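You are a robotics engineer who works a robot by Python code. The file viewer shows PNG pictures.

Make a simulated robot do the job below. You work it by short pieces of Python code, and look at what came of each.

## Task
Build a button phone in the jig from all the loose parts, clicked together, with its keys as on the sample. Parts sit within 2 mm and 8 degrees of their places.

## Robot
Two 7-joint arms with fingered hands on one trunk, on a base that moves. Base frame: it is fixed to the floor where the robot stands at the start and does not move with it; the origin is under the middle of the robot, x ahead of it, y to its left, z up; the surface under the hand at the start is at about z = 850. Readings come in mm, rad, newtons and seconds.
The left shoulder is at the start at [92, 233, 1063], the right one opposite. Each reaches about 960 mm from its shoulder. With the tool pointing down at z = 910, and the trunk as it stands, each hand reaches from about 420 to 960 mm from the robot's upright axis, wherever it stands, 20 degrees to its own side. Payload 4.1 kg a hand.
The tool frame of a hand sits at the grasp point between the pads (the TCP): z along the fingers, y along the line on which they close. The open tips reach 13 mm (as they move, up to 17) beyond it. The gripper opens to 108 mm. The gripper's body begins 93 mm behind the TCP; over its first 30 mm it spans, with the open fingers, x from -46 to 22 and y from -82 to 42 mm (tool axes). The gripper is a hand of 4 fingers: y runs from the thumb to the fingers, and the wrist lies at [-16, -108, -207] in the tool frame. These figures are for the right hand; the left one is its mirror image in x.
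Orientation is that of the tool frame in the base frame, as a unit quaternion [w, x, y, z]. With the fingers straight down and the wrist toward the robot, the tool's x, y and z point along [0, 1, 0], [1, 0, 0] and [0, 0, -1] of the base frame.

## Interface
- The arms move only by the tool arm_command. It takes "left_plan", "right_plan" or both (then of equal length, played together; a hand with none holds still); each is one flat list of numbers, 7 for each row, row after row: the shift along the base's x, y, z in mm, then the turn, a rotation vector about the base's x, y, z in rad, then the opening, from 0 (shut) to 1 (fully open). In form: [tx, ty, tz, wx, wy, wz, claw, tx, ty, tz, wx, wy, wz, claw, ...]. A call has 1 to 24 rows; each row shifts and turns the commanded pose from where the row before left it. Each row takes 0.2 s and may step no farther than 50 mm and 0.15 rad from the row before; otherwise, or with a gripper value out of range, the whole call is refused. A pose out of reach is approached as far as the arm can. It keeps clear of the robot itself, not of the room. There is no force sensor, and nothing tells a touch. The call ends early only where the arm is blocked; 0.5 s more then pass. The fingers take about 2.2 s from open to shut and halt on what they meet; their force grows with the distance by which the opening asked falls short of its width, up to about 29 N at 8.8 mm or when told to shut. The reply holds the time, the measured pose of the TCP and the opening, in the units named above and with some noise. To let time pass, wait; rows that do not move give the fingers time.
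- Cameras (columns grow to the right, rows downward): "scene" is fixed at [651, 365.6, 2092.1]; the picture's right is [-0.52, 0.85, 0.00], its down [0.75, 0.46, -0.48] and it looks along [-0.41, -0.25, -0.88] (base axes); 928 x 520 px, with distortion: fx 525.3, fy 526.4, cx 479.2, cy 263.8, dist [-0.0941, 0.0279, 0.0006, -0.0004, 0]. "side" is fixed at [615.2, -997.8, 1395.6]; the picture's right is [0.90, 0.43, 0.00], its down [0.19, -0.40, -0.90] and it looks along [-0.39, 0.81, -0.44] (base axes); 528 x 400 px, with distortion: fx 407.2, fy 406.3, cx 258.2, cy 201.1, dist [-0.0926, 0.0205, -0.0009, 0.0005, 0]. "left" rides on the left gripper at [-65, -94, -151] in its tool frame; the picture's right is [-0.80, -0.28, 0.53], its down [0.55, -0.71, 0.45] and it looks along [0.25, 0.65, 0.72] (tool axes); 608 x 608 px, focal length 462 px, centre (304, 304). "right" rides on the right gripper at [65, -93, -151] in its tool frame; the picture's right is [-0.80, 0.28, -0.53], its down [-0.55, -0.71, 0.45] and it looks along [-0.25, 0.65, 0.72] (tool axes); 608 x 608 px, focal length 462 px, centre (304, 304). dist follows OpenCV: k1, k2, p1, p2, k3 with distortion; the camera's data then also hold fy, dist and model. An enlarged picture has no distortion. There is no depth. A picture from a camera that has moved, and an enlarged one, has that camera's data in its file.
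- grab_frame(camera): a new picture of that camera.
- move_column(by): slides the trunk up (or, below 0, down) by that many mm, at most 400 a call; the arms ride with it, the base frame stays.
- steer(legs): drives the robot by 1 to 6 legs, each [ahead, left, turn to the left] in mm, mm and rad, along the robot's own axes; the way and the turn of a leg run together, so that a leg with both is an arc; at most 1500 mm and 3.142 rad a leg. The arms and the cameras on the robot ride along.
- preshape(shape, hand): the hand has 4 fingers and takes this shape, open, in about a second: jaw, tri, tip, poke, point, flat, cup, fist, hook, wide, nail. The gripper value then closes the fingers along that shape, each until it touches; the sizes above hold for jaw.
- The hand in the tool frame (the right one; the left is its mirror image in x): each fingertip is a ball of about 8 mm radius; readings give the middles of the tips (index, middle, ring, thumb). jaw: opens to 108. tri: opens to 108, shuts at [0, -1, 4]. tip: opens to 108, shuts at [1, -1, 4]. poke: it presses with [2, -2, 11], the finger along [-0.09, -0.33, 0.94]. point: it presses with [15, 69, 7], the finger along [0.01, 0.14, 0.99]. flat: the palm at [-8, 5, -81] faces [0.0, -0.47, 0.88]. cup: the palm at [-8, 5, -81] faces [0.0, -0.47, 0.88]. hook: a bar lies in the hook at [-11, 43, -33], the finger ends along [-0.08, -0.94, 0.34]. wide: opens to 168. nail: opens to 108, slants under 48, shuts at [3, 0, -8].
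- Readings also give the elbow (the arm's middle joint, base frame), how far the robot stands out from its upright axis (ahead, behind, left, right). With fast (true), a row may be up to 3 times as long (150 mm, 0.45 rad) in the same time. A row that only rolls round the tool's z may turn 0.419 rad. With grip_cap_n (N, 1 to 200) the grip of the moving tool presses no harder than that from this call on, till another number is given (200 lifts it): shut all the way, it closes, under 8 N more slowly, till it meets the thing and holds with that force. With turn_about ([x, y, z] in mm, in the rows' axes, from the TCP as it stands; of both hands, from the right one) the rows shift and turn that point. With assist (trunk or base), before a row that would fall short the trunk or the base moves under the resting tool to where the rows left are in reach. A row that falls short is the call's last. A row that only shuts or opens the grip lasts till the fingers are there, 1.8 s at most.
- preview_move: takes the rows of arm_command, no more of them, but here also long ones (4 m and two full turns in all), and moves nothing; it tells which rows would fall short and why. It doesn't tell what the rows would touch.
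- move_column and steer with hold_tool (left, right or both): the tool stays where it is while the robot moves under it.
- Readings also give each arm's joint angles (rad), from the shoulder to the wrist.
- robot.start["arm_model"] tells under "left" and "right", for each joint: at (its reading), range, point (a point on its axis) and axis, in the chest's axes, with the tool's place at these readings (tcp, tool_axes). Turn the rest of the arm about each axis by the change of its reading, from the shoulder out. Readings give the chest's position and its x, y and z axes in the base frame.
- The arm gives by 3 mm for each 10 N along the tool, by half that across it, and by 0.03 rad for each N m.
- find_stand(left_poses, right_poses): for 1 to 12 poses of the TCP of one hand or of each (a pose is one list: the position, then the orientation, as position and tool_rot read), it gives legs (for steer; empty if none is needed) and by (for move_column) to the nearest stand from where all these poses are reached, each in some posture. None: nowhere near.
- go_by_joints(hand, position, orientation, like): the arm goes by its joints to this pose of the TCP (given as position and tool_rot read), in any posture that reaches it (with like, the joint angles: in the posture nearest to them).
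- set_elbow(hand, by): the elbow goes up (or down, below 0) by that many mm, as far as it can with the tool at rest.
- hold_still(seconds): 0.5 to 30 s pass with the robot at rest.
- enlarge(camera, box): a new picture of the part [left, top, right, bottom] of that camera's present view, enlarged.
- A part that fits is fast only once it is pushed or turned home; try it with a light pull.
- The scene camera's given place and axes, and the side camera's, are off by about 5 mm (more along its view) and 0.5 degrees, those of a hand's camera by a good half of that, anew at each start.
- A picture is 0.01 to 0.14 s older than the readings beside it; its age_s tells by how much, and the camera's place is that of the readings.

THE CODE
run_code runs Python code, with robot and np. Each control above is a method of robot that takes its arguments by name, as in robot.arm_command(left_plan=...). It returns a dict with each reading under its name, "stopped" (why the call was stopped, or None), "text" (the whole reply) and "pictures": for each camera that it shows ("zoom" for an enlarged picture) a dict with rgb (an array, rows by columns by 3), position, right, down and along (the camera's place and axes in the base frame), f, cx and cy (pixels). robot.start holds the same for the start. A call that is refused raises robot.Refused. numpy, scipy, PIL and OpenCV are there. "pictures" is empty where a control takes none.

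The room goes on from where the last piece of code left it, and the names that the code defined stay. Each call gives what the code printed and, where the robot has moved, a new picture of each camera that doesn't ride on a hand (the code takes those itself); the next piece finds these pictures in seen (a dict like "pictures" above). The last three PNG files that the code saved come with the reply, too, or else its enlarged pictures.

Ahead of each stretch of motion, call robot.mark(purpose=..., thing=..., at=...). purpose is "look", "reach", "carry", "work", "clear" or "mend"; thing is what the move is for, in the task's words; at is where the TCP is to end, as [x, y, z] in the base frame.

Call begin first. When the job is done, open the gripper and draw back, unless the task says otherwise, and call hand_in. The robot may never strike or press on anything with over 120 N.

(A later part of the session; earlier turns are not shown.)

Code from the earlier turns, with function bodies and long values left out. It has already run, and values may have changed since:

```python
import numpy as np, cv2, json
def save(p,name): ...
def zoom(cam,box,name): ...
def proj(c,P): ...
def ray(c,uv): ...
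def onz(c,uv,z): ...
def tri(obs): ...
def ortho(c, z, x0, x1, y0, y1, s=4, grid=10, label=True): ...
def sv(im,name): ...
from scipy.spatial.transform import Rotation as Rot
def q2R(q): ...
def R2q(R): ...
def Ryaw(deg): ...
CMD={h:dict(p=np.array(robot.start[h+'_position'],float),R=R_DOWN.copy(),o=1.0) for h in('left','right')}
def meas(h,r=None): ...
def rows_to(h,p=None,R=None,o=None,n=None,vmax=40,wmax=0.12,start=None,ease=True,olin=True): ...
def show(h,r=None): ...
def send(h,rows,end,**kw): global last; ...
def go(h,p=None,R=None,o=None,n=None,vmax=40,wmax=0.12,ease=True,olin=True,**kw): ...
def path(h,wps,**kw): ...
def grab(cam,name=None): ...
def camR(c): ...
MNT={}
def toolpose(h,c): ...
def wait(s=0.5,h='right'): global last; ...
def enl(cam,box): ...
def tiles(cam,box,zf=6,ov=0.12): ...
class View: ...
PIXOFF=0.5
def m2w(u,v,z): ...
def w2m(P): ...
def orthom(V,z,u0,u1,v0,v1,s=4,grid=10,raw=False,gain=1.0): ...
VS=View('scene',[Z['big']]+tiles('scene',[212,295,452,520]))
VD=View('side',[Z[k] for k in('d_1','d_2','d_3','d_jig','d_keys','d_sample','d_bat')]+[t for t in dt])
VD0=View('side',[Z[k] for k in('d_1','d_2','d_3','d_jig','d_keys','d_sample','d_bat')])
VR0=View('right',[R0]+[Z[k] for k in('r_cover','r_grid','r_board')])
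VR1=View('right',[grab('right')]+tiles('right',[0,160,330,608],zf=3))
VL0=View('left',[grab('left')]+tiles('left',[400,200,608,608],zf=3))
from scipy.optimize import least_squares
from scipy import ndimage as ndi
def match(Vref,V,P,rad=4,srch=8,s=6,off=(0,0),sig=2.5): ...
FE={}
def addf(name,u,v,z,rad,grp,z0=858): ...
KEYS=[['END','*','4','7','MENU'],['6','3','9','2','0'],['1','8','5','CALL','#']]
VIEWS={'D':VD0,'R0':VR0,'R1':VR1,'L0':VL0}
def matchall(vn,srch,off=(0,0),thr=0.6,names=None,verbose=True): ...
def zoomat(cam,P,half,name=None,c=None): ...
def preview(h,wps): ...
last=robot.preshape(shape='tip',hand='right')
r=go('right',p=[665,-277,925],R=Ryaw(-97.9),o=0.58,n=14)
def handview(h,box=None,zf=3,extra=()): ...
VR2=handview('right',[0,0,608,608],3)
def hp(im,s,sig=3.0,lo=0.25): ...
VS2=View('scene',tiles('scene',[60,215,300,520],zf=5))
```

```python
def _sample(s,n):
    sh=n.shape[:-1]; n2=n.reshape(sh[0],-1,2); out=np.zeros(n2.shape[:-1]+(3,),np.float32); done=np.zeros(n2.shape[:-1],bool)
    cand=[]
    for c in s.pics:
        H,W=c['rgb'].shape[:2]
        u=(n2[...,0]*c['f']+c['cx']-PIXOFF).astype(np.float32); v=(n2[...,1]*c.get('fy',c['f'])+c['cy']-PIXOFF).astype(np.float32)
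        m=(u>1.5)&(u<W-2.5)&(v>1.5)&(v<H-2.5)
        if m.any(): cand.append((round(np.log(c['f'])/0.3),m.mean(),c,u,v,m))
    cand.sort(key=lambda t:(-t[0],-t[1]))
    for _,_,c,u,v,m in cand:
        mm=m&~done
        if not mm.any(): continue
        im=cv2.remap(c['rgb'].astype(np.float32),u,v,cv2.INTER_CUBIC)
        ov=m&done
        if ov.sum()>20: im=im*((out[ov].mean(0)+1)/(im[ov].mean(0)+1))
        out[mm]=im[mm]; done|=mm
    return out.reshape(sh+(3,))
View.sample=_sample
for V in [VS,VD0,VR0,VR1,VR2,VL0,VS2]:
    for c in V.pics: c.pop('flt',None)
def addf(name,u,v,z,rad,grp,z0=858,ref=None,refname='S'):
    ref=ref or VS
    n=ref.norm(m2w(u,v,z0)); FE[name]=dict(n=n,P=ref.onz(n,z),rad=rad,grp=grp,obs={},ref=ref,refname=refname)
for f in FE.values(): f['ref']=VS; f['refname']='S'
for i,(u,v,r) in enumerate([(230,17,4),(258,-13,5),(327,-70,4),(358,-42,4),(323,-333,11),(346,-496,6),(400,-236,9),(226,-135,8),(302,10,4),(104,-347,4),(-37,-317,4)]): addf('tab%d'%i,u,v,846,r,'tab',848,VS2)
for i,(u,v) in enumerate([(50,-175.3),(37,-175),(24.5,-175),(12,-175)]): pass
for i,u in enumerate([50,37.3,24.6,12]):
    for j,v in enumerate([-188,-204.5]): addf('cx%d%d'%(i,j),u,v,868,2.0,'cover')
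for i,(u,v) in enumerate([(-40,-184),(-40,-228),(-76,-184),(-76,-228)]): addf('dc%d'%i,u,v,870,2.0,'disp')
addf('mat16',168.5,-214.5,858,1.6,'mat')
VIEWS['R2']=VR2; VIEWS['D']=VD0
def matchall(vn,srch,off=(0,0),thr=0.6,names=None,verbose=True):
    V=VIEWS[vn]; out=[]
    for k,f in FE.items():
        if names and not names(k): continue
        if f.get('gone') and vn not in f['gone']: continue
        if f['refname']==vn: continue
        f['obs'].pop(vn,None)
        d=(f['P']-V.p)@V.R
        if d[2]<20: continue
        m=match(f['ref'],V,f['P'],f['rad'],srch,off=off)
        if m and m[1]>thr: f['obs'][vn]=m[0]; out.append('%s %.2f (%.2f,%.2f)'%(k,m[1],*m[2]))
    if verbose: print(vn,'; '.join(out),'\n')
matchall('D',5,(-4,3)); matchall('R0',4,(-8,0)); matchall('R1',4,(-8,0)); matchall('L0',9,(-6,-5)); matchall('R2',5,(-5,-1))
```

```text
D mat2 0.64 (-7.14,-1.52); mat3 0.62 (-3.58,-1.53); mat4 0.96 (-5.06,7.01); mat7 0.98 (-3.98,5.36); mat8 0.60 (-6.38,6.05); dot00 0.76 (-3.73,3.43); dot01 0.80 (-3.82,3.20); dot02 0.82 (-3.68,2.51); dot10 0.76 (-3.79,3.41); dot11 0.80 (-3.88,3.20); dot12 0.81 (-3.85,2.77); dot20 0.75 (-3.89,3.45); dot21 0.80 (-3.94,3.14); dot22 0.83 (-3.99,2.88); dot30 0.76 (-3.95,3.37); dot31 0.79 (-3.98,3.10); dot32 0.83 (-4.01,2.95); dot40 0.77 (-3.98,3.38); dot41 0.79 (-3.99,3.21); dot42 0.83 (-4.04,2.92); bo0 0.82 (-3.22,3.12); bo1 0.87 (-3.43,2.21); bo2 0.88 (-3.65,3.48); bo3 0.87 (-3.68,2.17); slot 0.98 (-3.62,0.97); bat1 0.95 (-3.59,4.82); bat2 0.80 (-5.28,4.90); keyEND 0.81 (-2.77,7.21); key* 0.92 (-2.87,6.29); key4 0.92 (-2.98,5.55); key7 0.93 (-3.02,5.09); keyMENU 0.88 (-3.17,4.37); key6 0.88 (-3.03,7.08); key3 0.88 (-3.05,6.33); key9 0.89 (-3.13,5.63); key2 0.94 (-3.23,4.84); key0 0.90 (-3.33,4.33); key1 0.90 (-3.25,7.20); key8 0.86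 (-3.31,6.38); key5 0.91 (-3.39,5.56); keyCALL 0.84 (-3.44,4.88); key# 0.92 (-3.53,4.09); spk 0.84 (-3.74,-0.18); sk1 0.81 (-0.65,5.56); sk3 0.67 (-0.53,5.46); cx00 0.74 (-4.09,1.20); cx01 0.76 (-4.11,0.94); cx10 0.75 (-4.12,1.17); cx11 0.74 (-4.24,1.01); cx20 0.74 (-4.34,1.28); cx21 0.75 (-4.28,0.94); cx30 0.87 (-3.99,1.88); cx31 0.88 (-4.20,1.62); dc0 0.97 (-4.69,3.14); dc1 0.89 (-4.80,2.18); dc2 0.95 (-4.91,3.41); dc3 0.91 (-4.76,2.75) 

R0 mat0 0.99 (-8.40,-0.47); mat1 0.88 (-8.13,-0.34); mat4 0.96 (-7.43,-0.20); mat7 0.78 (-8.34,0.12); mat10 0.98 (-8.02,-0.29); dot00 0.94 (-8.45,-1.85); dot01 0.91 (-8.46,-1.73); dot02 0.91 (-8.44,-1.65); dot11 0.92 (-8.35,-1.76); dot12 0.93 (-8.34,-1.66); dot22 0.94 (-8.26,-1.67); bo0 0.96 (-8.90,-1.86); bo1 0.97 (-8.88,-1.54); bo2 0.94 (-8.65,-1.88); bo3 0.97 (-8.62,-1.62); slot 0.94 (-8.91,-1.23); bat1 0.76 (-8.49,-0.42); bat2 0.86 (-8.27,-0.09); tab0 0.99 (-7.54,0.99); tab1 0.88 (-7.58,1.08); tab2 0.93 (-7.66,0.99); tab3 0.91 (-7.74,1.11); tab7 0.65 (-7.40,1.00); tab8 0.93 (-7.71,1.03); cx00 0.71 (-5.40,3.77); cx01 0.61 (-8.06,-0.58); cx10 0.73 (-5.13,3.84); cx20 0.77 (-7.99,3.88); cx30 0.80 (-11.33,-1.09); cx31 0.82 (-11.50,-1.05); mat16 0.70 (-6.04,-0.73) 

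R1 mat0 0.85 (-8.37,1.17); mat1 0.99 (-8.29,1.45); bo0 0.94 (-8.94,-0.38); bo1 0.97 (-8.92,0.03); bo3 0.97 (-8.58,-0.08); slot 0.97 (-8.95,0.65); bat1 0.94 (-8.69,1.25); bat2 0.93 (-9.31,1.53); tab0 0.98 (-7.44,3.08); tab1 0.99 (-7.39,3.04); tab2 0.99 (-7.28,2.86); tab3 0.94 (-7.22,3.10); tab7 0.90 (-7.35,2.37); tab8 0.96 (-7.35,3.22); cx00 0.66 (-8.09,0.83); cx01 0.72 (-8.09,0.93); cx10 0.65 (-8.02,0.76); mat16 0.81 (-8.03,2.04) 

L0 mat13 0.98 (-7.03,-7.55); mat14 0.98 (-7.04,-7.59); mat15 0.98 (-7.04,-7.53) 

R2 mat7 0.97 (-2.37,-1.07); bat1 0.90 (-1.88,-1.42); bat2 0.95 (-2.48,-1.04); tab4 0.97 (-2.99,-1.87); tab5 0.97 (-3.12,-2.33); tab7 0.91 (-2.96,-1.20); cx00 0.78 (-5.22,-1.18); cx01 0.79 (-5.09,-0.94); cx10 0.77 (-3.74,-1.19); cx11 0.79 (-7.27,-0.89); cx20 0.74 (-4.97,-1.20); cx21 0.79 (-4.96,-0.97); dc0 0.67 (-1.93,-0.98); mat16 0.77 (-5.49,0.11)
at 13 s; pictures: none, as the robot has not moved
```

```python
VIEWS['S']=VS
for k in [k for k in FE if k[:2] in('cx','dc') or k in('mat16','sk0','sk1','sk2','sk3','sk4')]: FE.pop(k)
NOM={'right':(np.array([65,-93,-151.]),MNT['right'][1]),'left':(np.array([-65,-94,-151.]),MNT['left'][1])}
for h in NOM:
    u,_,vt=np.linalg.svd(NOM[h][1]); NOM[h]=(NOM[h][0],u@vt)
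GZ={}; HE={'right':np.zeros(6),'left':np.zeros(6)}
def applyc(p,R,x): return p+R@x[:3],R@Rot.from_rotvec(x[3:]/1000).as_matrix()
def BA(use='read',sp=1.0,sr=2.0,verbose=True):
    vn=list(VIEWS); fn=[k for k,f in FE.items() if len(f['obs'])>=1]; gn=sorted({FE[k]['grp'] for k in fn})
    x0=[]
    for v in vn: V=VIEWS[v]; x0+=list(V.R0.T@(V.p-V.p0))+list(Rot.from_matrix(V.R0.T@V.R).as_rotvec()*1000)
    x0+=list(HE['right'])+list(HE['left'])
    for g in gn: x0.append(np.mean([FE[k]['P'][2] for k in fn if FE[k]['grp']==g]))
    for k in fn: x0+=list(FE[k]['P'][:2])
    nv=len(vn); O={v:([],[]) for v in vn}
    for i,k in enumerate(fn):
        f=FE[k]
        for v,n in list(f['obs'].items())+[(f['refname'],f['n'])]:
            if v in O: O[v][0].append(i);O[v][1].append(n)
    gi=np.array([gn.index(FE[k]['grp']) for k in fn])
    def unpack(x):
        poses={v:applyc(VIEWS[v].p0,VIEWS[v].R0,x[6*i:6*i+6]) for i,v in enumerate(vn)}
        he={'right':x[6*nv:6*nv+6],'left':x[6*nv+6:6*nv+12]}; z=x[6*nv+12:6*nv+12+len(gn)]
        P=np.c_[x[6*nv+12+len(gn):].reshape(-1,2),z[gi]]
        return poses,he,z,P
    def res(x,det=False):
        poses,he,z,P=unpack(x); r=[];D={}
        for i,v in enumerate(vn):
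            V=VIEWS[v];p,R=poses[v]
            if O[v][0]:
                d=(P[O[v][0]]-p)@R; e=(d[:,:2]/d[:,2:]-np.array(O[v][1]))*d[:,2:]
                sg=0.1 if V.cam in('scene','side') else 0.07
                e2=e.ravel()/sg; r.append(np.sign(e2)*np.sqrt(2*np.log1p(e2**2/4)*2)); D[v]=e
            if V.cam in('scene','side'): r.append(x[6*i:6*i+6]/np.array([4,4,7,7,7,7]))
            else:
                if use=='read': tp,tR=V.read; q,Q=tp+tR@NOM[V.cam][0],tR@NOM[V.cam][1]
                else: q,Q=V.p0,V.R0
                q,Q=applyc(q,Q,he[V.cam]); e=np.r_[p-q,Rot.from_matrix(R@Q.T).as_rotvec()*1000]; D['pose'+v]=e
                r.append(e/np.array([sp]*3+[sr]*3))
        for h in he: r.append(he[h]/np.array([2.5,2.5,3,4,4,4]))
        return D if det else np.concatenate(r)
    sol=least_squares(res,np.array(x0),x_scale=1.0)
    poses,he,z,P=unpack(sol.x); D=res(sol.x,True)
    for v in vn: VIEWS[v].p,VIEWS[v].R=poses[v]
    for i,k in enumerate(fn): FE[k]['P']=P[i]
    GZ.update(dict(zip(gn,z))); HE.update(he)
    for k,f in FE.items():
        if k not in fn: f['P']=VIEWS[f['refname']].onz(f['n'],GZ.get(f['grp'],f['P'][2]))
    VS2.p,VS2.R=VS.p,VS.R; VD.p,VD.R=VD0.p,VD0.R
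    if verbose:
        print('cost',sol.cost,'z',{g:round(v,2) for g,v in GZ.items()}); print('HE',HE)
        for i,v in enumerate(vn):
            print(v,len(O[v][0]),'rms %.3f'%(np.sqrt((D[v]**2).mean()) if v in D else 0),'corr',sol.x[6*i:6*i+6],'poseres',D.get('pose'+v),[fn[O[v][0][j]] for j in np.where(np.abs(D[v]).max(1)>0.35)[0]] if v in D else '')
BA('read'); BA('cam')
```

```text
cost 124.31322537908417 z {'bat': np.float64(864.2), 'board': np.float64(867.43), 'cover': np.float64(867.17), 'key': np.float64(872.52), 'mat': np.float64(859.0), 'spk': np.float64(869.97), 'tab': np.float64(849.13)}
HE {'right': array([ 2.58, -0.25,  0.18, -2.13,  2.43,  0.16]), 'left': array([-0.57,  0.28,  1.32,  0.03, -1.19,  0.79])}
D 43 rms 1.223 corr [ 1.58  0.32  2.89 -3.39 -4.42  3.21] poseres None ['mat2', 'mat3', 'mat8', 'bat2']
R0 24 rms 0.106 corr [ 1.85 -0.56  0.48 -1.16  3.21  1.38] poseres [ 0.29 -0.63  0.39  0.51 -1.52 -0.7 ] ['bat2']
R1 14 rms 0.047 corr [ 3.18 -0.18  1.19 -2.28  3.94  0.88] poseres [-0.2   0.42 -0.07 -1.27  1.59  1.25] []
L0 3 rms 0.005 corr [-2.28  0.45  2.93  0.82 -1.94  0.6 ] poseres [ 0.09  0.13 -0.08  0.34 -0.12 -0.01] []
R2 6 rms 0.017 corr [ 3.85  0.76  0.16 -0.05  1.44  0.31] poseres [-0.1  -0.09 -0.09  0.05 -0.32 -1.12] []
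S 57 rms 0.055 corr [ 2.4  -0.36  6.34  2.38 -1.06  3.09] poseres None ['bat2']
cost 124.43917964723695 z {'bat': np.float64(863.99), 'board': np.float64(867.22), 'cover': np.float64(866.97), 'key': np.float64(872.29), 'mat': np.float64(858.79), 'spk': np.float64(869.77), 'tab': np.float64(848.91)}
HE {'right': array([ 3.46,  0.22,  0.86, -0.75,  2.13,  0.22]), 'left': array([-1.22,  0.09,  1.96,  0.18, -2.23,  0.54])}
D 43 rms 1.225 corr [ 1.17  0.75  1.36 -3.55 -4.94  2.76] poseres None ['mat2', 'mat3', 'mat8', 'bat2']
R0 24 rms 0.104 corr [ 3.01  0.15  0.61 -0.78  2.1   0.94] poseres [-0.24  0.47 -0.03  0.48 -0.14 -0.52] ['bat2']
R1 14 rms 0.045 corr [ 4.1   0.41  1.38 -1.96  3.16  0.19] poseres [ 0.33 -0.77 -0.12 -1.06  0.48 -1.08] []
L0 3 rms 0.005 corr [-1.42  0.11  2.18  0.23 -2.79  0.67] poseres [ 0.19  0.22 -0.06  0.47 -0.31  0.13] []
R2 6 rms 0.019 corr [ 3.84  0.14  0.68  0.3   1.66 -0.43] poseres [-0.21 -0.02  0.36 -0.45 -0.14  1.23] []
S 57 rms 0.055 corr [ 1.97 -0.36  5.73  3.18 -1.21  2.37] poseres None ['bat2']
at 13 s; pictures: none, as the robot has not moved
```

```python
for k in('mat2','mat3','mat8','bat2'): FE[k]['obs'].pop('D',None)
FE.pop('bat2')
BA('read')
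D=np.array([[FE['dot%d%d'%(i,j)]['P'] for j in range(3)] for i in range(5)])
a=(D[0]-D[4]).mean(0); b=(D[:,0]-D[:,2]).mean(0); print('board',np.degrees(np.arctan2(a[1],a[0])),np.degrees(np.arctan2(b[1],b[0]))-90,np.linalg.norm(a)/4,np.linalg.norm(b)/2)
K=np.array([[FE['key'+k]['P'] for k in row] for row in KEYS]); b=(K[:,0]-K[:,4]).mean(0); print('keys',np.degrees(np.arctan2(b[1],b[0]))-90,np.linalg.norm(b)/4)
YAW=-7.9
sv(np.hstack([orthom(VS,884.5,-80,75,-42,42,6,10),orthom(VD0,884.5,-80,75,-42,42,6,10)]),'a.png')
```

```text
cost 25.887526266481327 z {'bat': np.float64(863.97), 'board': np.float64(867.2), 'cover': np.float64(866.97), 'key': np.float64(872.2), 'mat': np.float64(858.82), 'spk': np.float64(869.75), 'tab': np.float64(848.93)}
HE {'right': array([ 2.57, -0.19,  0.19, -2.08,  2.29,  0.38]), 'left': array([-0.67,  0.33,  1.35, -0.02, -1.31,  0.85])}
D 39 rms 0.056 corr [ 1.56  0.3   2.8  -3.55 -4.42  3.37] poseres None []
R0 23 rms 0.032 corr [ 1.82 -0.53  0.43 -1.17  3.28  1.42] poseres [ 0.26 -0.58  0.44  0.23 -1.53 -0.71] []
R1 13 rms 0.043 corr [ 3.23 -0.05  1.27 -2.17  3.68  1.28] poseres [-0.2   0.32 -0.12 -1.04  1.55  1.19] []
L0 3 rms 0.005 corr [-2.39  0.51  2.97  0.77 -2.09  0.67] poseres [ 0.09  0.15 -0.07  0.37 -0.12 -0.  ] []
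R2 5 rms 0.012 corr [3.8  0.8  0.19 0.03 1.18 0.56] poseres [-0.06 -0.1  -0.11  0.07 -0.44 -1.08] []
S 53 rms 0.028 corr [ 3.01 -0.27  6.05  2.38 -1.33  3.3 ] poseres None []
board -8.200601807644368 -7.713057309381512 12.570901441428315 16.611397294032212
keys -8.282096034424981 37.01167679064112
at 13 s; pictures: a.png
```

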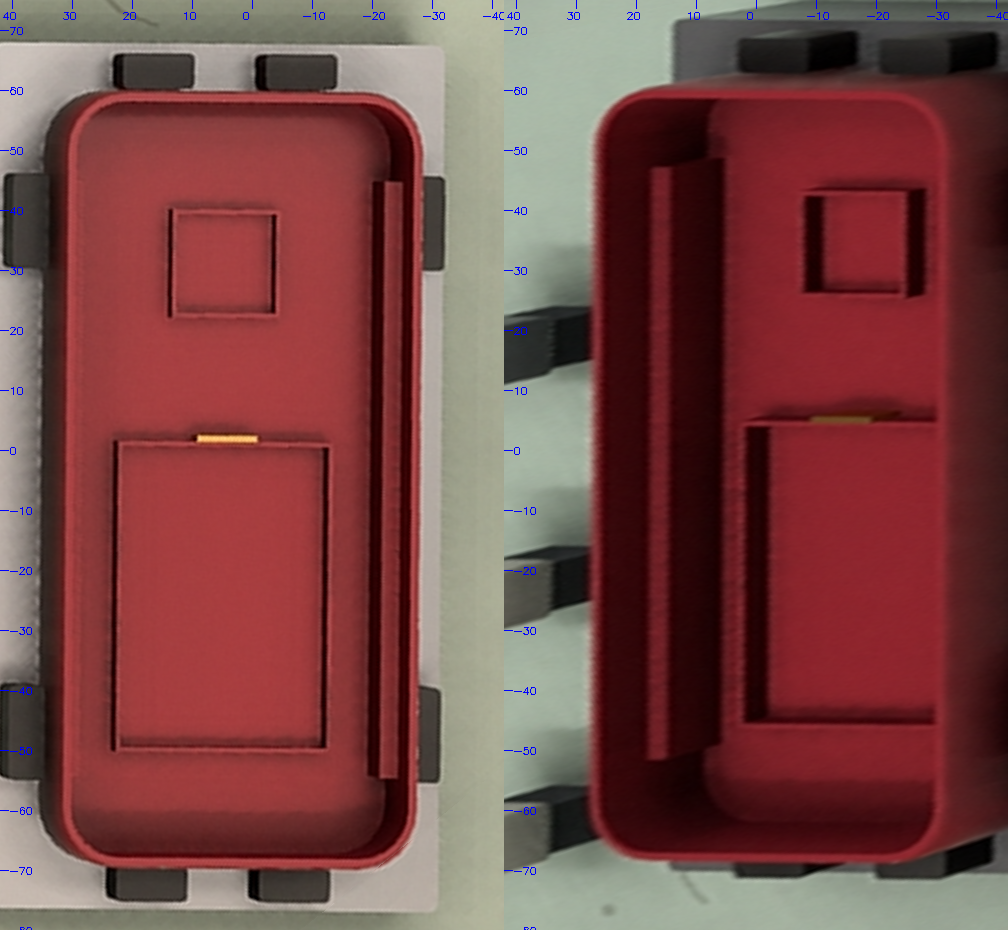

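```python
def edgepts(V,A,B,srch,pol=0,step=3.0,res=0.05,sig=None,thr=2.0,w=None,near=0.0):
    # pol: +1 = brighter on the left of A->B seen from above, -1 darker, 0 any
    L=np.linalg.norm(B-A); N=max(2,int(L/step)); t=(np.arange(N)+.5)/N
    a,b=V.norm(A),V.norm(B); tg=(b-a)/np.linalg.norm(b-a); nr=np.array([tg[1],-tg[0]])
    P=A+t[:,None]*(B-A); dep=((P-V.p)@V.R)[:,2]; c=V.norm(P)
    mmpx=dep.mean()/V.f; res=min(mmpx/2,0.1); sg=(sig or mmpx*0.8)/res
    k=int(np.ceil(srch/res+3*sg)); o=np.arange(-k,k+1)*res
    tt=np.linspace(-.5,.5,9)*np.linalg.norm(b-a)/N
    n=c[:,None,None,:]+tt[None,:,None,None]*tg+(o[None,None,:,None]/dep[:,None,None,None])*nr
    im=V.sample(n.reshape(N*9,len(o),2)).reshape(N,9,len(o),3); ok=(im.sum(-1)>0).all((1,2)); im=im.mean(1)
    g=ndi.gaussian_filter1d(im,sg,axis=1,order=1)*sg*2.5
    if w is not None: G=(g@np.array(w,float)); G=G*pol if pol else np.abs(G)
    else: G=g.mean(-1)*pol if pol else np.linalg.norm(g,axis=-1)/1.73
    G=np.where(np.abs(o)<=srch,G,-1); out=[]
    for i in range(N):
        if not ok[i]: continue
        pk=[j for j in range(1,len(o)-1) if G[i,j]>=G[i,j-1]>-1 and G[i,j]>G[i,j+1]>-1 and G[i,j]>thr]
        if not pk: continue
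        j=max(pk,key=lambda j:G[i,j]*np.exp(-near*(o[j]/srch)**2))
        d=0.5*(G[i,j-1]-G[i,j+1])/(G[i,j-1]-2*G[i,j]+G[i,j+1]); out.append((c[i]+nr*(o[j]+d*res)/dep[i],dep[i]))
    return out
def fitmodel(model,par,free,srchs=(1.0,0.5,0.3),prior=None,step=3.0,verbose=True,thr=2.0,near=0.5):
    par=dict(par); prior=prior or {}; p0=dict(par)
    for sr in srchs:
        segs=model(par); M=[edgepts(s[0],s[1],s[2],sr,s[3],step=step,thr=thr,w=(s[4] if len(s)>4 else None),near=near) for s in segs]
        M=[(np.array([m[0] for m in mm]),np.array([m[1] for m in mm])) if mm else None for mm in M]
        def res(x,det=False):
            q=dict(par); q.update(zip(free,x)); r=[]
            for s,m in zip(model(q),M):
                if m is None: r.append(np.zeros(0)); continue
                a,b=s[0].norm(s[1]),s[0].norm(s[2]); tg=(b-a)/np.linalg.norm(b-a)
                r.append(((m[0]-a)@np.array([tg[1],-tg[0]]))*m[1])
            if det: return r
            return np.concatenate(r+[[0.05*(q[k]-p0[k])/prior.get(k,30.0) for k in free]])
        sol=least_squares(res,[par[k] for k in free],loss='cauchy',f_scale=max(0.08,sr/4))
        par.update(zip(free,map(float,sol.x)))
    r=res(sol.x,True)
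    if verbose: print({k:round(par[k],2) for k in free},'| edges',' '.join('%d:%.2f/%.2f'%(len(e),np.median(e),np.median(np.abs(e-np.median(e)))) if len(e) else '-' for e in r))
    par['_res']=r
    return par
def loc(q,a,b,z=None):
    c,s=np.cos(np.radians(q['yaw'])),np.sin(np.radians(q['yaw']))
    zz=(q['z'] if z is None else z)+np.radians(q.get('tu',0))*a+np.radians(q.get('tv',0))*b
    return m2w(q['u']+c*a-s*b,q['v']+s*a+c*b,zz)
def rect(V,q,L,W,z=None,pol=0,sides='FLBR',cut=1.5,du=0,dv=0,w=None):
    # counter-clockwise from above, so the left of each edge is the inside; F=+u L=+v B=-u R=-v
    a,b=L/2,W/2
    E={'F':((a,-b+cut),(a,b-cut)),'L':((a-cut,b),(-a+cut,b)),'B':((-a,b-cut),(-a,-b+cut)),'R':((-a+cut,-b),(a-cut,-b))}
    return [(V,loc(q,E[s][0][0]+du,E[s][0][1]+dv,z),loc(q,E[s][1][0]+du,E[s][1][1]+dv,z),pol)+((w,) if w is not None else ()) for s in sides]
def overlay(V,segs,size=700,margin=6,gain=1.0,pts=None,center=None,half=None):
    P=np.array([x for s in segs for x in s[1:3]]) if segs else np.array([center]); n=V.norm(P); dep=((P-V.p)@V.R)[:,2].mean()
    c=(n.min(0)+n.max(0))/2; h=(n.max(0)-n.min(0)).max()/2+margin/dep
    if center is not None: c=V.norm(center); h=half/dep
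    g=(np.arange(size)+.5)/size*2-1
    im=np.clip(V.sample(np.stack(np.meshgrid(c[0]+g*h,c[1]+g*h),-1))*gain,0,255).astype(np.uint8).copy()
    f=lambda P:tuple(int(round(x)) for x in (((V.norm(P)-c)/h+1)/2*size-.5)*16)
    for s in segs:
        for t in np.linspace(0,1,max(2,int(np.linalg.norm(s[2]-s[1])/h/dep*size/24))):
            cv2.circle(im,f(s[1]+t*(s[2]-s[1])),14,(0,255,255),-1,cv2.LINE_AA,4)
    for P in (pts if pts is not None else []): cv2.circle(im,f(P),40,(255,0,255),1,cv2.LINE_AA,4)
    return im
RED=(1,0,0)
def m_shell(q):
    return rect(VS,q,q['L'],q['W'],sides='FBR',cut=11,pol=1,w=(1,-.5,-.5))+rect(VS,q,q['L'],q['W'],sides='L',cut=11,pol=1,w=RED)+rect(VS,q,q['L']-2*q['t'],q['W']-2*q['t'],sides='FBR',cut=11,pol=-1,w=RED)+\
      rect(VD0,q,q['L'],q['W'],sides='L',cut=11,pol=1,w=(1,-.5,-.5))+rect(VD0,q,q['L'],q['W'],sides='R',cut=11,pol=1,w=RED)+rect(VD0,q,q['L']-2*q['t'],q['W']-2*q['t'],sides='L',cut=11,pol=-1,w=RED)
SH=fitmodel(m_shell,dict(u=-4.6,v=0.65,z=882.9,yaw=-0.3,L=130,W=58.5,t=1.6),['u','v','z','yaw','L','W','t'])
def m_bay(q):
    return rect(VS,q,q['L'],q['W'],sides='R',pol=-1,w=RED)+rect(VS,q,q['L']+2*q['t'],q['W']+2*q['t'],sides='L',pol=1,w=RED)+rect(VS,q,q['L'],q['W'],sides='FB',pol=-1,w=RED)+rect(VD0,q,q['L'],q['W'],sides='L',pol=-1,w=RED)
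BAY=fitmodel(m_bay,dict(u=-24.8,v=0.8,z=873,yaw=-0.3,L=50.6,W=34.6,t=0.8),['u','v','z','yaw','L','W'],prior=dict(W=0.05))
POC=fitmodel(m_bay,dict(u=30.5,v=0.5,z=873,yaw=-0.3,L=16.6,W=16.6,t=0.8),['u','v','z','yaw','L','W'],prior=dict(W=0.05))
sv(np.hstack([overlay(V,[s for s in m_shell(SH)+m_bay(BAY)+m_bay(POC) if s[0] is V],800) for V in(VS,VD0)]),'a.png')
```

```text
{'u': -5.1, 'v': 0.83, 'z': 882.81, 'yaw': -0.47, 'L': 129.53, 'W': 59.31, 't': 1.57} | edges 11:-0.03/0.02 11:-0.05/0.02 35:0.05/0.02 35:0.01/0.02 11:0.03/0.01 11:0.05/0.01 34:-0.03/0.01 33:-0.04/0.03 34:-0.03/0.03 20:0.02/0.04
{'u': -25.16, 'v': 0.4, 'z': 873.7, 'yaw': -0.46, 'L': 50.66, 'W': 34.6} | edges 15:-0.00/0.01 16:-0.00/0.01 6:0.01/0.00 10:0.00/0.01 -
{'u': 30.89, 'v': -0.1, 'z': 873.24, 'yaw': -0.42, 'L': 16.59, 'W': 16.6} | edges 4:-0.00/0.00 5:0.00/0.01 4:-0.00/0.03 4:0.00/0.02 -
at 13 s; pictures: a.png
```

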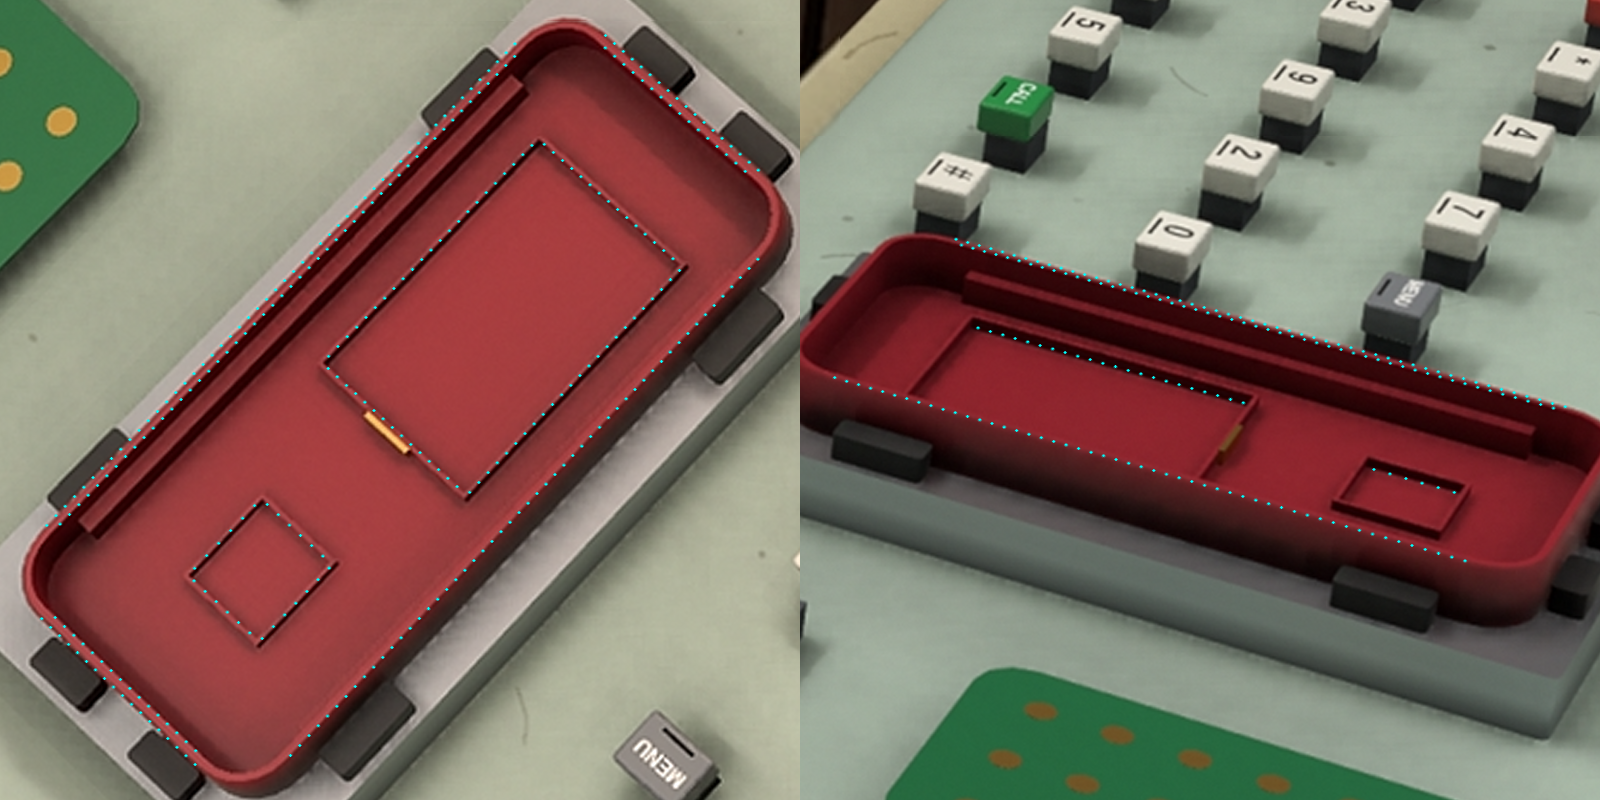

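```python
ORG=m2w(SH['u'],SH['v'],0)[:2]; YAW+=SH['yaw']; print(ORG,YAW)
SH.update(u=0,v=0,yaw=0)
BAY=fitmodel(m_bay,dict(u=-20,v=0.0,z=874.8,yaw=0,L=50.6,W=34.6,t=0.8),['u','v','z','yaw','L','W'])
POC=fitmodel(m_bay,dict(u=36,v=0.0,z=874.8,yaw=0,L=16.6,W=16.6,t=0.8),['u','v','z','yaw','L','W'])
# floor from foot of the bay's wall, ledge
def m_fl(q): return [(VD0,m2w(2,BAY['W']/2,q['zf']),m2w(-42,BAY['W']/2,q['zf']),1,RED),(VD0,m2w(45,q['vl'],q['zl']),m2w(-45,q['vl'],q['zl']),-1,RED),(VD0,m2w(45,28.08,q['zl']),m2w(-45,28.08,q['zl']),1,RED),(VS,m2w(-45,-q['vl'],q['zl']),m2w(45,-q['vl'],q['zl']),-1,RED)]
FL=fitmodel(m_fl,dict(zf=872.8,vl=25.3,zl=878.6),['zf','vl','zl'])
GRN=(-1,1,0)
def m_board(q): return rect(VS,q,q['L'],q['W'],sides='FBR',cut=11,pol=-1,w=RED)+rect(VR0,q,q['L'],q['W'],sides='FR',cut=11,pol=-1,w=RED)+rect(VD0,q,q['L'],q['W'],sides='L',cut=11,pol=-1,w=RED)
c=w2m(FE['dot21']['P']); print('dot21',c)
BO=fitmodel(m_board,dict(u=c[0]+25.2,v=c[1],z=GZ['board'],yaw=0.2,L=125,W=55),['u','v','yaw','L','W'])
def m_bat(q): return rect(VS,q,q['L'],q['W'],pol=1)+rect(VR1,q,q['L'],q['W'],pol=1)+rect(VR2,q,q['L'],q['W'],pol=1)
c=w2m(FE['bat1']['P']); print(c)
BT=fitmodel(m_bat,dict(u=c[0],v=c[1],z=GZ['bat'],yaw=-90,L=50,W=34),['u','v','z','yaw','L','W'],srchs=(1.5,0.5,0.3))
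def m_cov(q): return rect(VS,q,q['L'],q['W'],sides='FBR',cut=11,pol=1,w=(1,-.5,-.5))+rect(VR0,q,q['L'],q['W'],sides='FR',cut=11,pol=1,w=(1,-.5,-.5))+rect(VD0,q,q['L'],q['W'],sides='L',cut=11,pol=1,w=(1,-.5,-.5))
c=w2m(FE['slot']['P']); print(c)
CV=fitmodel(m_cov,dict(u=c[0]-57.5,v=c[1],z=GZ['cover'],yaw=0.2,L=129.5,W=59.3),['u','v','yaw','L','W'])
sv(np.hstack([overlay(V,[s for s in m_fl(FL)+m_bay(BAY)+m_bay(POC) if s[0] is V],800) for V in(VS,VD0)]),'a.png')
sv(np.hstack([overlay(V,[s for s in m_bat(BT) if s[0] is V],550) for V in(VS,VR1,VR2)]),'b.png')
```

```text
[526.06 -73.48] -8.366604582075006
{'u': -19.96, 'v': -0.02, 'z': 875.21, 'yaw': 0.02, 'L': 50.59, 'W': 34.56} | edges 15:-0.00/0.00 16:-0.00/0.01 6:0.00/0.00 10:-0.00/0.01 15:-0.00/0.01
{'u': 36.03, 'v': -0.03, 'z': 874.85, 'yaw': 0.08, 'L': 16.57, 'W': 16.58} | edges 4:0.00/0.01 5:0.01/0.00 4:-0.00/0.03 4:0.00/0.03 4:-0.00/0.01
{'zf': 872.9, 'vl': 25.07, 'zl': 878.21} | edges 14:0.00/0.01 30:0.05/0.03 30:-0.03/0.03 30:-0.01/0.01
dot21 [  30.13 -102.95  867.2 ]
{'u': 54.93, 'v': -103.3, 'yaw': 0.05, 'L': 124.91, 'W': 55.34} | edges 11:-0.03/0.01 11:0.00/0.01 34:-0.02/0.03 11:0.03/0.01 16:0.24/0.03 34:-0.00/0.02
[ 168.96 -184.41  863.97]
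{'u': 169.24, 'v': -184.28, 'z': 863.71, 'yaw': -89.78, 'L': 50.05, 'W': 34.05} | edges 7:0.06/0.02 15:0.09/0.01 10:0.00/0.00 15:-0.00/0.03 10:-0.02/0.02 15:-0.06/0.01 10:-0.02/0.00 15:-0.02/0.00 10:0.00/0.02 15:-0.01/0.01 10:0.01/0.00 15:0.02/0.00
[ 114.91 -193.87  866.97]
{'u': 57.76, 'v': -194.54, 'yaw': 0.42, 'L': 129.98, 'W': 59.87} | edges 12:0.03/0.01 12:-0.00/0.01 35:-0.06/0.02 12:-0.04/0.01 35:0.05/0.02 35:-0.00/0.03
at 13 s; pictures: a.png, b.png
```

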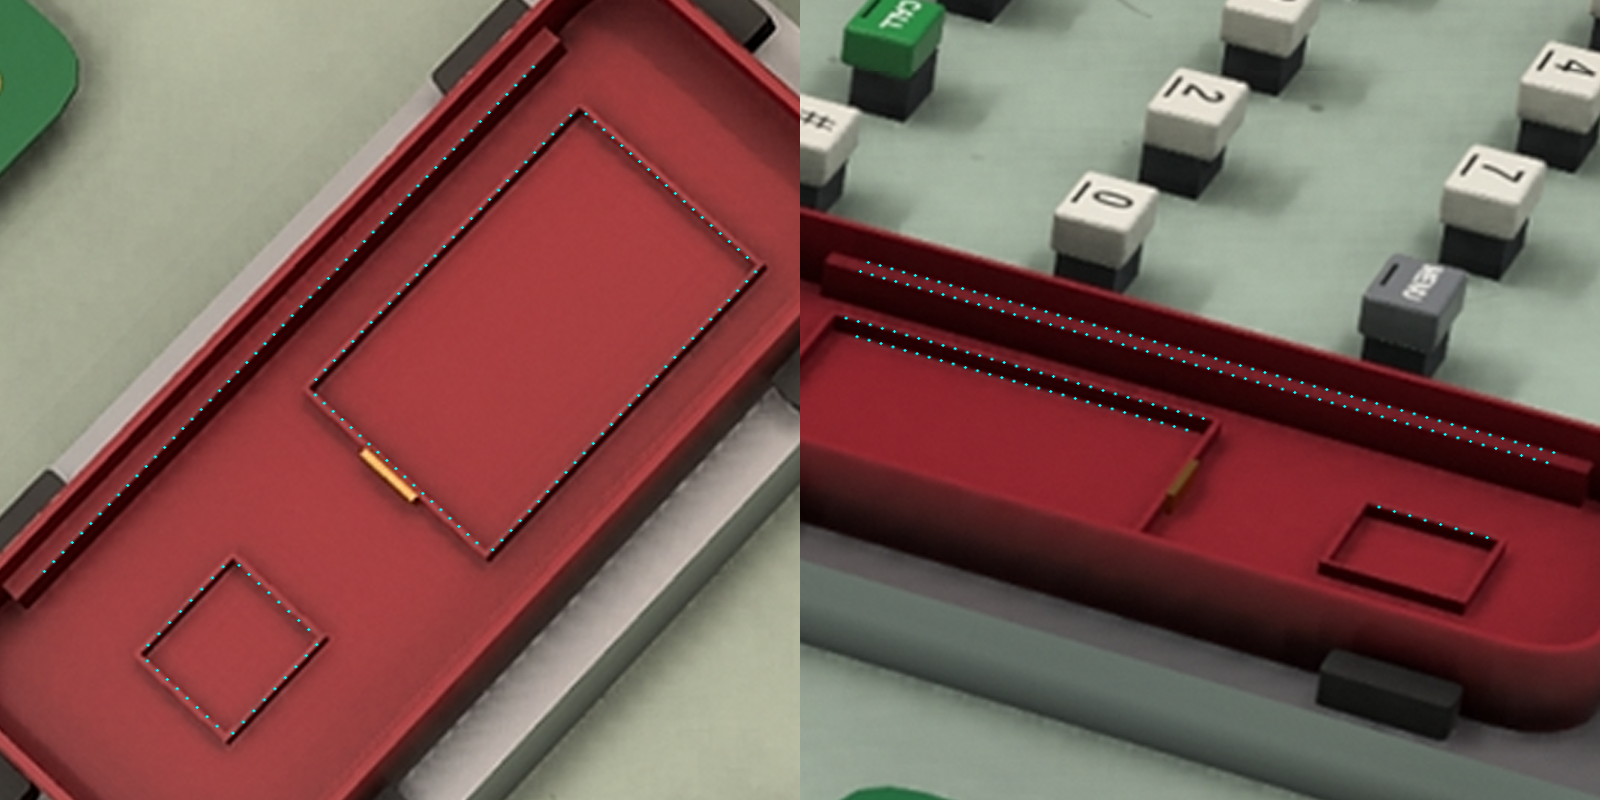

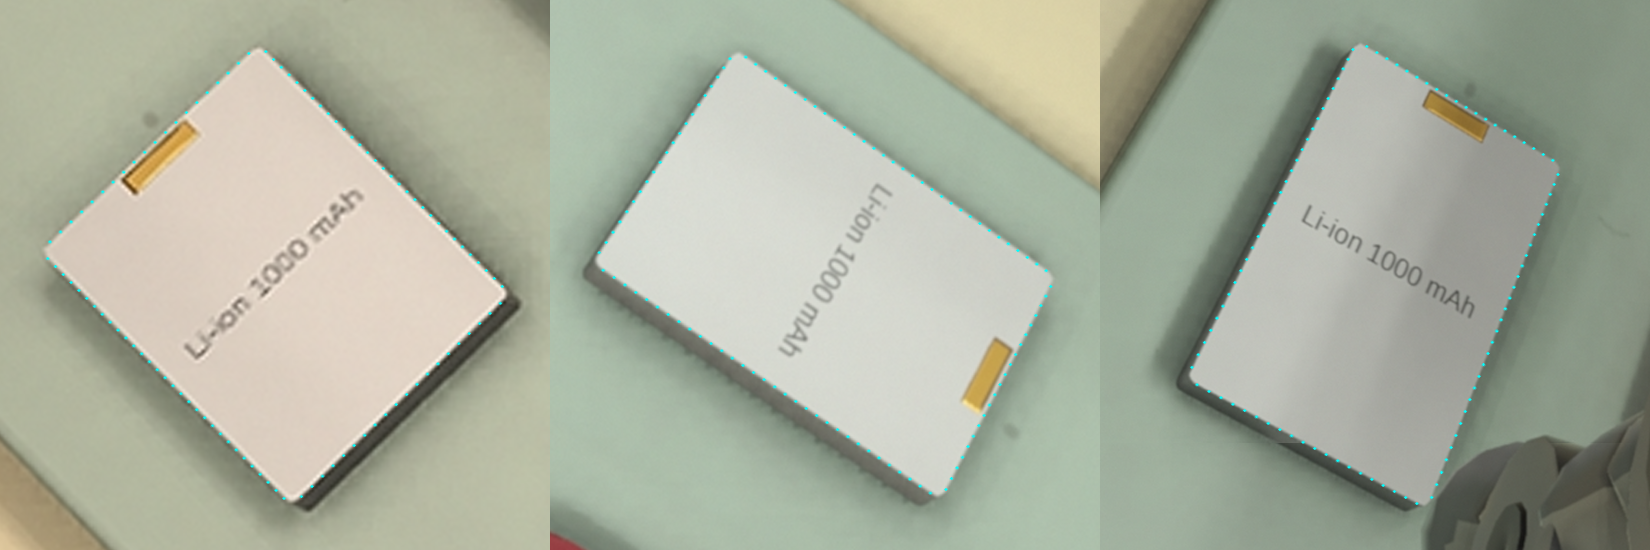

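```python
def mount(h): return applyc(NOM[h][0],NOM[h][1],HE[h])
def tool_of(V):
    mp,mR=mount(V.cam); R=V.R@mR.T; return V.p-R@mp,R
def place_from_reading(V):
    tp,tR=V.read; mp,mR=mount(V.cam); V.p=tp+tR@mp; V.R=tR@mR
def fixedview(cam,P,half=30,zf=6):
    ref={'scene':VS,'side':VD0}[cam]; base=dict(position=ref.p,right=ref.R[:,0],down=ref.R[:,1],along=ref.R[:,2]); g=FIX[cam]; base.update({k:g[k] for k in('f','fy','cx','cy','dist')})
    uv=proj(base,P); px=half*g['f']/np.linalg.norm(P-ref.p)
    V=View(cam,tiles(cam,[uv[0]-px,uv[1]-px,uv[0]+px,uv[1]+px],zf=zf)); V.p,V.R=ref.p,ref.R; return V
FIX={c:seen[c] for c in('scene','side')}
def ballpts(V,C,r=8,n=36):
    d=C-V.p; d/=np.linalg.norm(d); a=np.cross(d,V.R[:,1]); a/=np.linalg.norm(a); b=np.cross(d,a); t=np.arange(n+1)/n*2*np.pi
    return C+r*(np.cos(t)[:,None]*(-a)+np.sin(t)[:,None]*(-b))
def ballsegs(V,C,r=8,n=18):
    P=ballpts(V,C,r,n); return [(V,P[i],P[i+1],0) for i in range(n)]
tp,tR=tool_of(VR2); T=VR2.tips@tR.T+tp; print(tp,VR2.read[0],w2m(T[[0,3]]))
Vd=fixedview('side',tp,60)
ims=[overlay(V,ballsegs(V,T[i]),420,center=T[i],half=h,gain=1.6) for V,h in((VR2,20),(Vd,25)) for i in(0,3)]
sv(np.hstack(ims),'a.png')
```

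```text
[ 665.22 -275.91  925.46] [ 665.3 -275.9  925.6] [[ 167.2  -218.83  922.73]
 [ 162.87 -141.36  922.78]]
at 13 s; pictures: a.png
```

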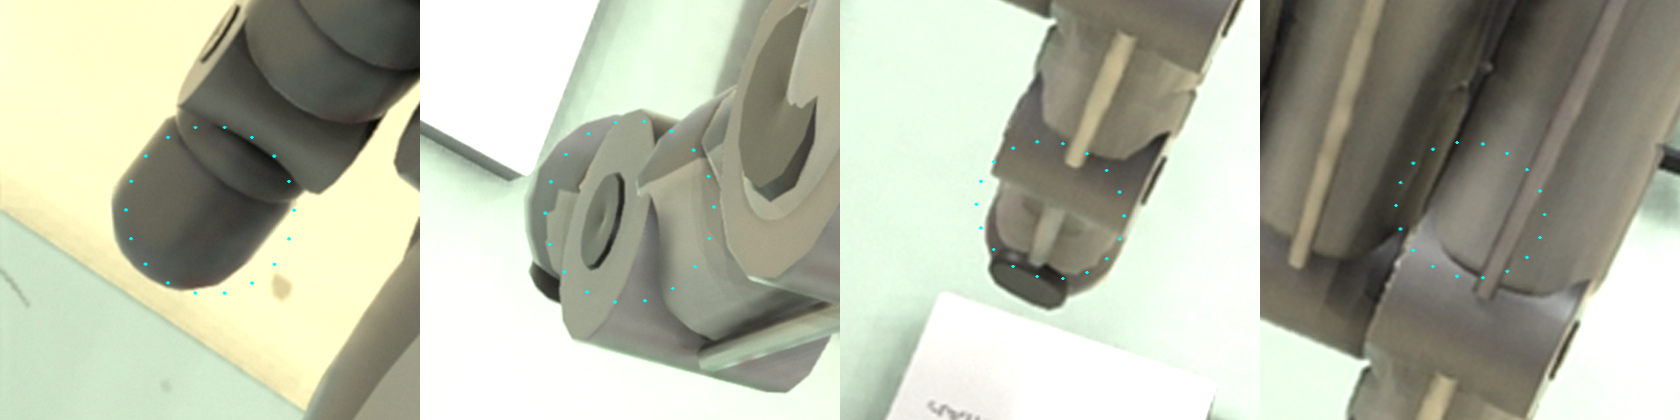

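```python
def arcsegs(V,C,r,a0,a1,pol=0,step=12):
    # angles in the picture: 0 = right, 90 = down
    d=C-V.p; d/=np.linalg.norm(d); a=np.cross(V.R[:,1],d); a/=np.linalg.norm(a); b=np.cross(d,a)
    t=np.radians(np.linspace(a0,a1,max(2,int(abs(a1-a0)/step)+1))); P=C+r*(np.cos(t)[:,None]*a+np.sin(t)[:,None]*b)
    return [(V,P[i],P[i+1],pol) for i in range(len(t)-1)]
def m_idx(q):
    C=tp+tR@(VR2.tips[0]+[q['x'],q['y'],q['z']])
    return arcsegs(VR2,C,q['r'],35,200)+arcsegs(Vd,C,q['r'],5,55)+arcsegs(Vd,C,q['r'],165,195)
IX=fitmodel(m_idx,dict(x=1,y=0.8,z=2.4,r=7.6),['x','y','z','r'],srchs=(1.2,0.6,0.4),step=1,thr=4)
sv(np.hstack([overlay(V,[s for s in m_idx(IX) if s[0] is V],600,gain=1.5) for V in(VR2,Vd)]),'a.png')
```

```text
{'x': 0.91, 'y': 0.35, 'z': 2.72, 'r': 7.32} | edges 2:0.01/0.05 2:-0.08/0.01 2:0.03/0.01 2:-0.06/0.00 2:0.02/0.03 2:0.03/0.00 2:-0.03/0.01 2:-0.04/0.01 2:-0.01/0.03 2:0.07/0.01 2:0.01/0.03 2:0.03/0.05 2:0.21/0.02 2:0.22/0.08 2:-0.03/0.03 2:-0.07/0.01 2:-0.07/0.04 2:0.13/0.06 2:-0.01/0.03
at 13 s; pictures: a.png
```

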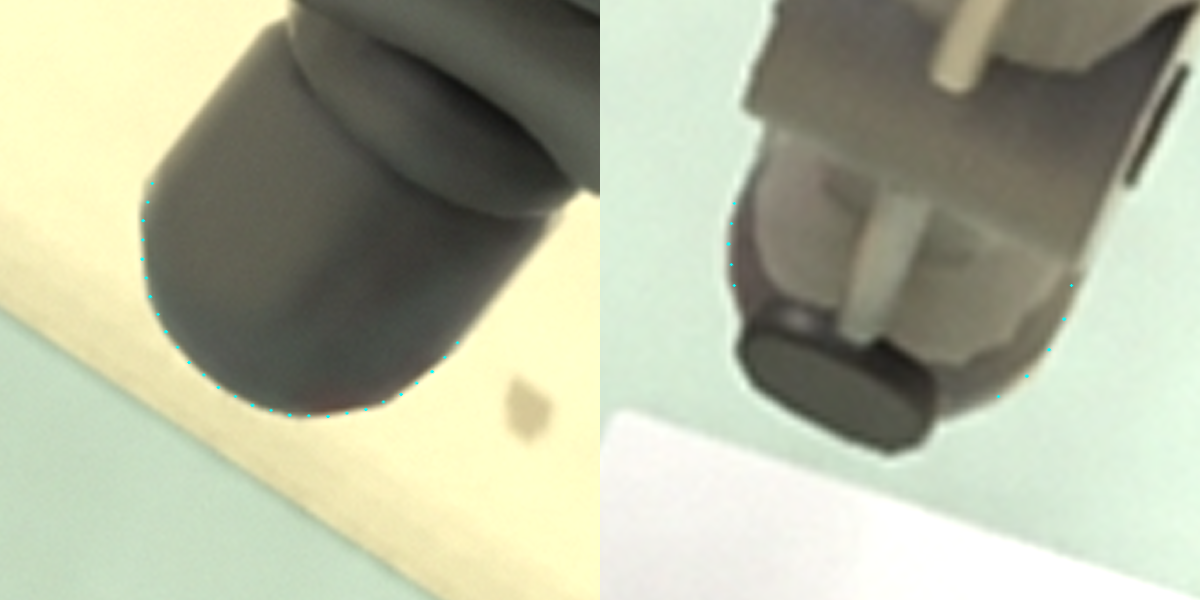

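```python
TOFF=np.array([0.9,0.3,2.7])
def Rm(yawm): return Ryaw(YAW+yawm)
Rg=Rm(-92.5); P=m2w(BT['u'],BT['v'],876)-Rg@np.array([-0.8,0.3,0])
r=go('right',p=P,R=Rg,o=0.54,n=4)
def localize(V,vn,srch=2.5,names=None,thr=0.75,sp=0.7,sr=1.5,extra=None,verbose=True):
    place_from_reading(V); VIEWS[vn]=V; pp,pR=V.p.copy(),V.R.copy()
    for it in range(2):
        matchall(vn,srch if it==0 else 1.0,thr=thr,names=names,verbose=verbose and it==0)
        ks=[k for k,f in FE.items() if vn in f['obs']]
        if not ks: print('no marks'); return
        Ps=np.array([FE[k]['P'] for k in ks]); ns=np.array([FE[k]['obs'][vn] for k in ks])
        def pose(x):
            dR=Rot.from_rotvec(x[3:]/1000).as_matrix(); c=V.read[0]; return c+x[:3]+dR@(pp-c),dR@pR
        def res(x):
            p,R=pose(x); d=(Ps-p)@R; e=((d[:,:2]/d[:,2:]-ns)*d[:,2:]).ravel()/0.07
            return np.r_[np.sign(e)*np.sqrt(4*np.log1p(e**2/4)),x[:3]/sp,x[3:]/sr]
        sol=least_squares(res,np.zeros(6)); V.p,V.R=pose(sol.x)
    d=(Ps-V.p)@V.R; e=np.linalg.norm((d[:,:2]/d[:,2:]-ns)*d[:,2:],axis=1)
    for k,ee in zip(ks,e):
        if ee>0.4: FE[k]['obs'].pop(vn)
    print(vn,'true-read',sol.x,'n',len(ks),'res',dict(zip(ks,np.round(e,2).tolist())) if verbose else np.round(np.median(e),2),'tool(m)',w2m(tool_of(V)[0]))
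VR3=handview('right',[0,0,608,608],3); localize(VR3,'R3')
BT3=fitmodel(lambda q:rect(VR3,q,50,34,pol=1,sides='FLR'),BT,['u','v','yaw'])
tp,tR=tool_of(VR3); T=(VR3.tips+TOFF)@tR.T+tp; print(w2m(T[[0,3]]))
Vd=fixedview('side',tp,60)
sv(np.hstack([overlay(V,ballsegs(V,T[0],7.4)+ballsegs(V,T[3],8),700,center=T[[0,3]].mean(0),half=50,gain=1.3) for V in(VR3,Vd)]),'a.png')
```

```text
right t 14.7 pos [ 667.4 -282.9  874.1] cmd-meas [0.13 2.62 1.9 ] rot err(deg) [ 0.25  0.21 -0.2 ] open 59.9 tips [-0.4, 35.8, 4.1] [-3.2, -36.2, 2.2] stopped None
R3 tab4 0.96 (0.36,-2.07); tab7 0.90 (-0.06,-1.77) 

R3 true-read [ 0.23  1.63 -0.44 -0.03  0.06 -0.96] n 2 res {'tab4': 0.01, 'tab7': 0.02} tool(m) [ 170.3  -184.98  873.66]
{'u': 169.4, 'v': -184.14, 'yaw': -89.73} | edges 9:-0.00/0.02 15:0.01/0.01 8:0.02/0.01
[[ 169.34 -221.09  866.99]
 [ 169.5  -149.03  868.62]]
at 15 s; pictures: scene, side, a.png
```

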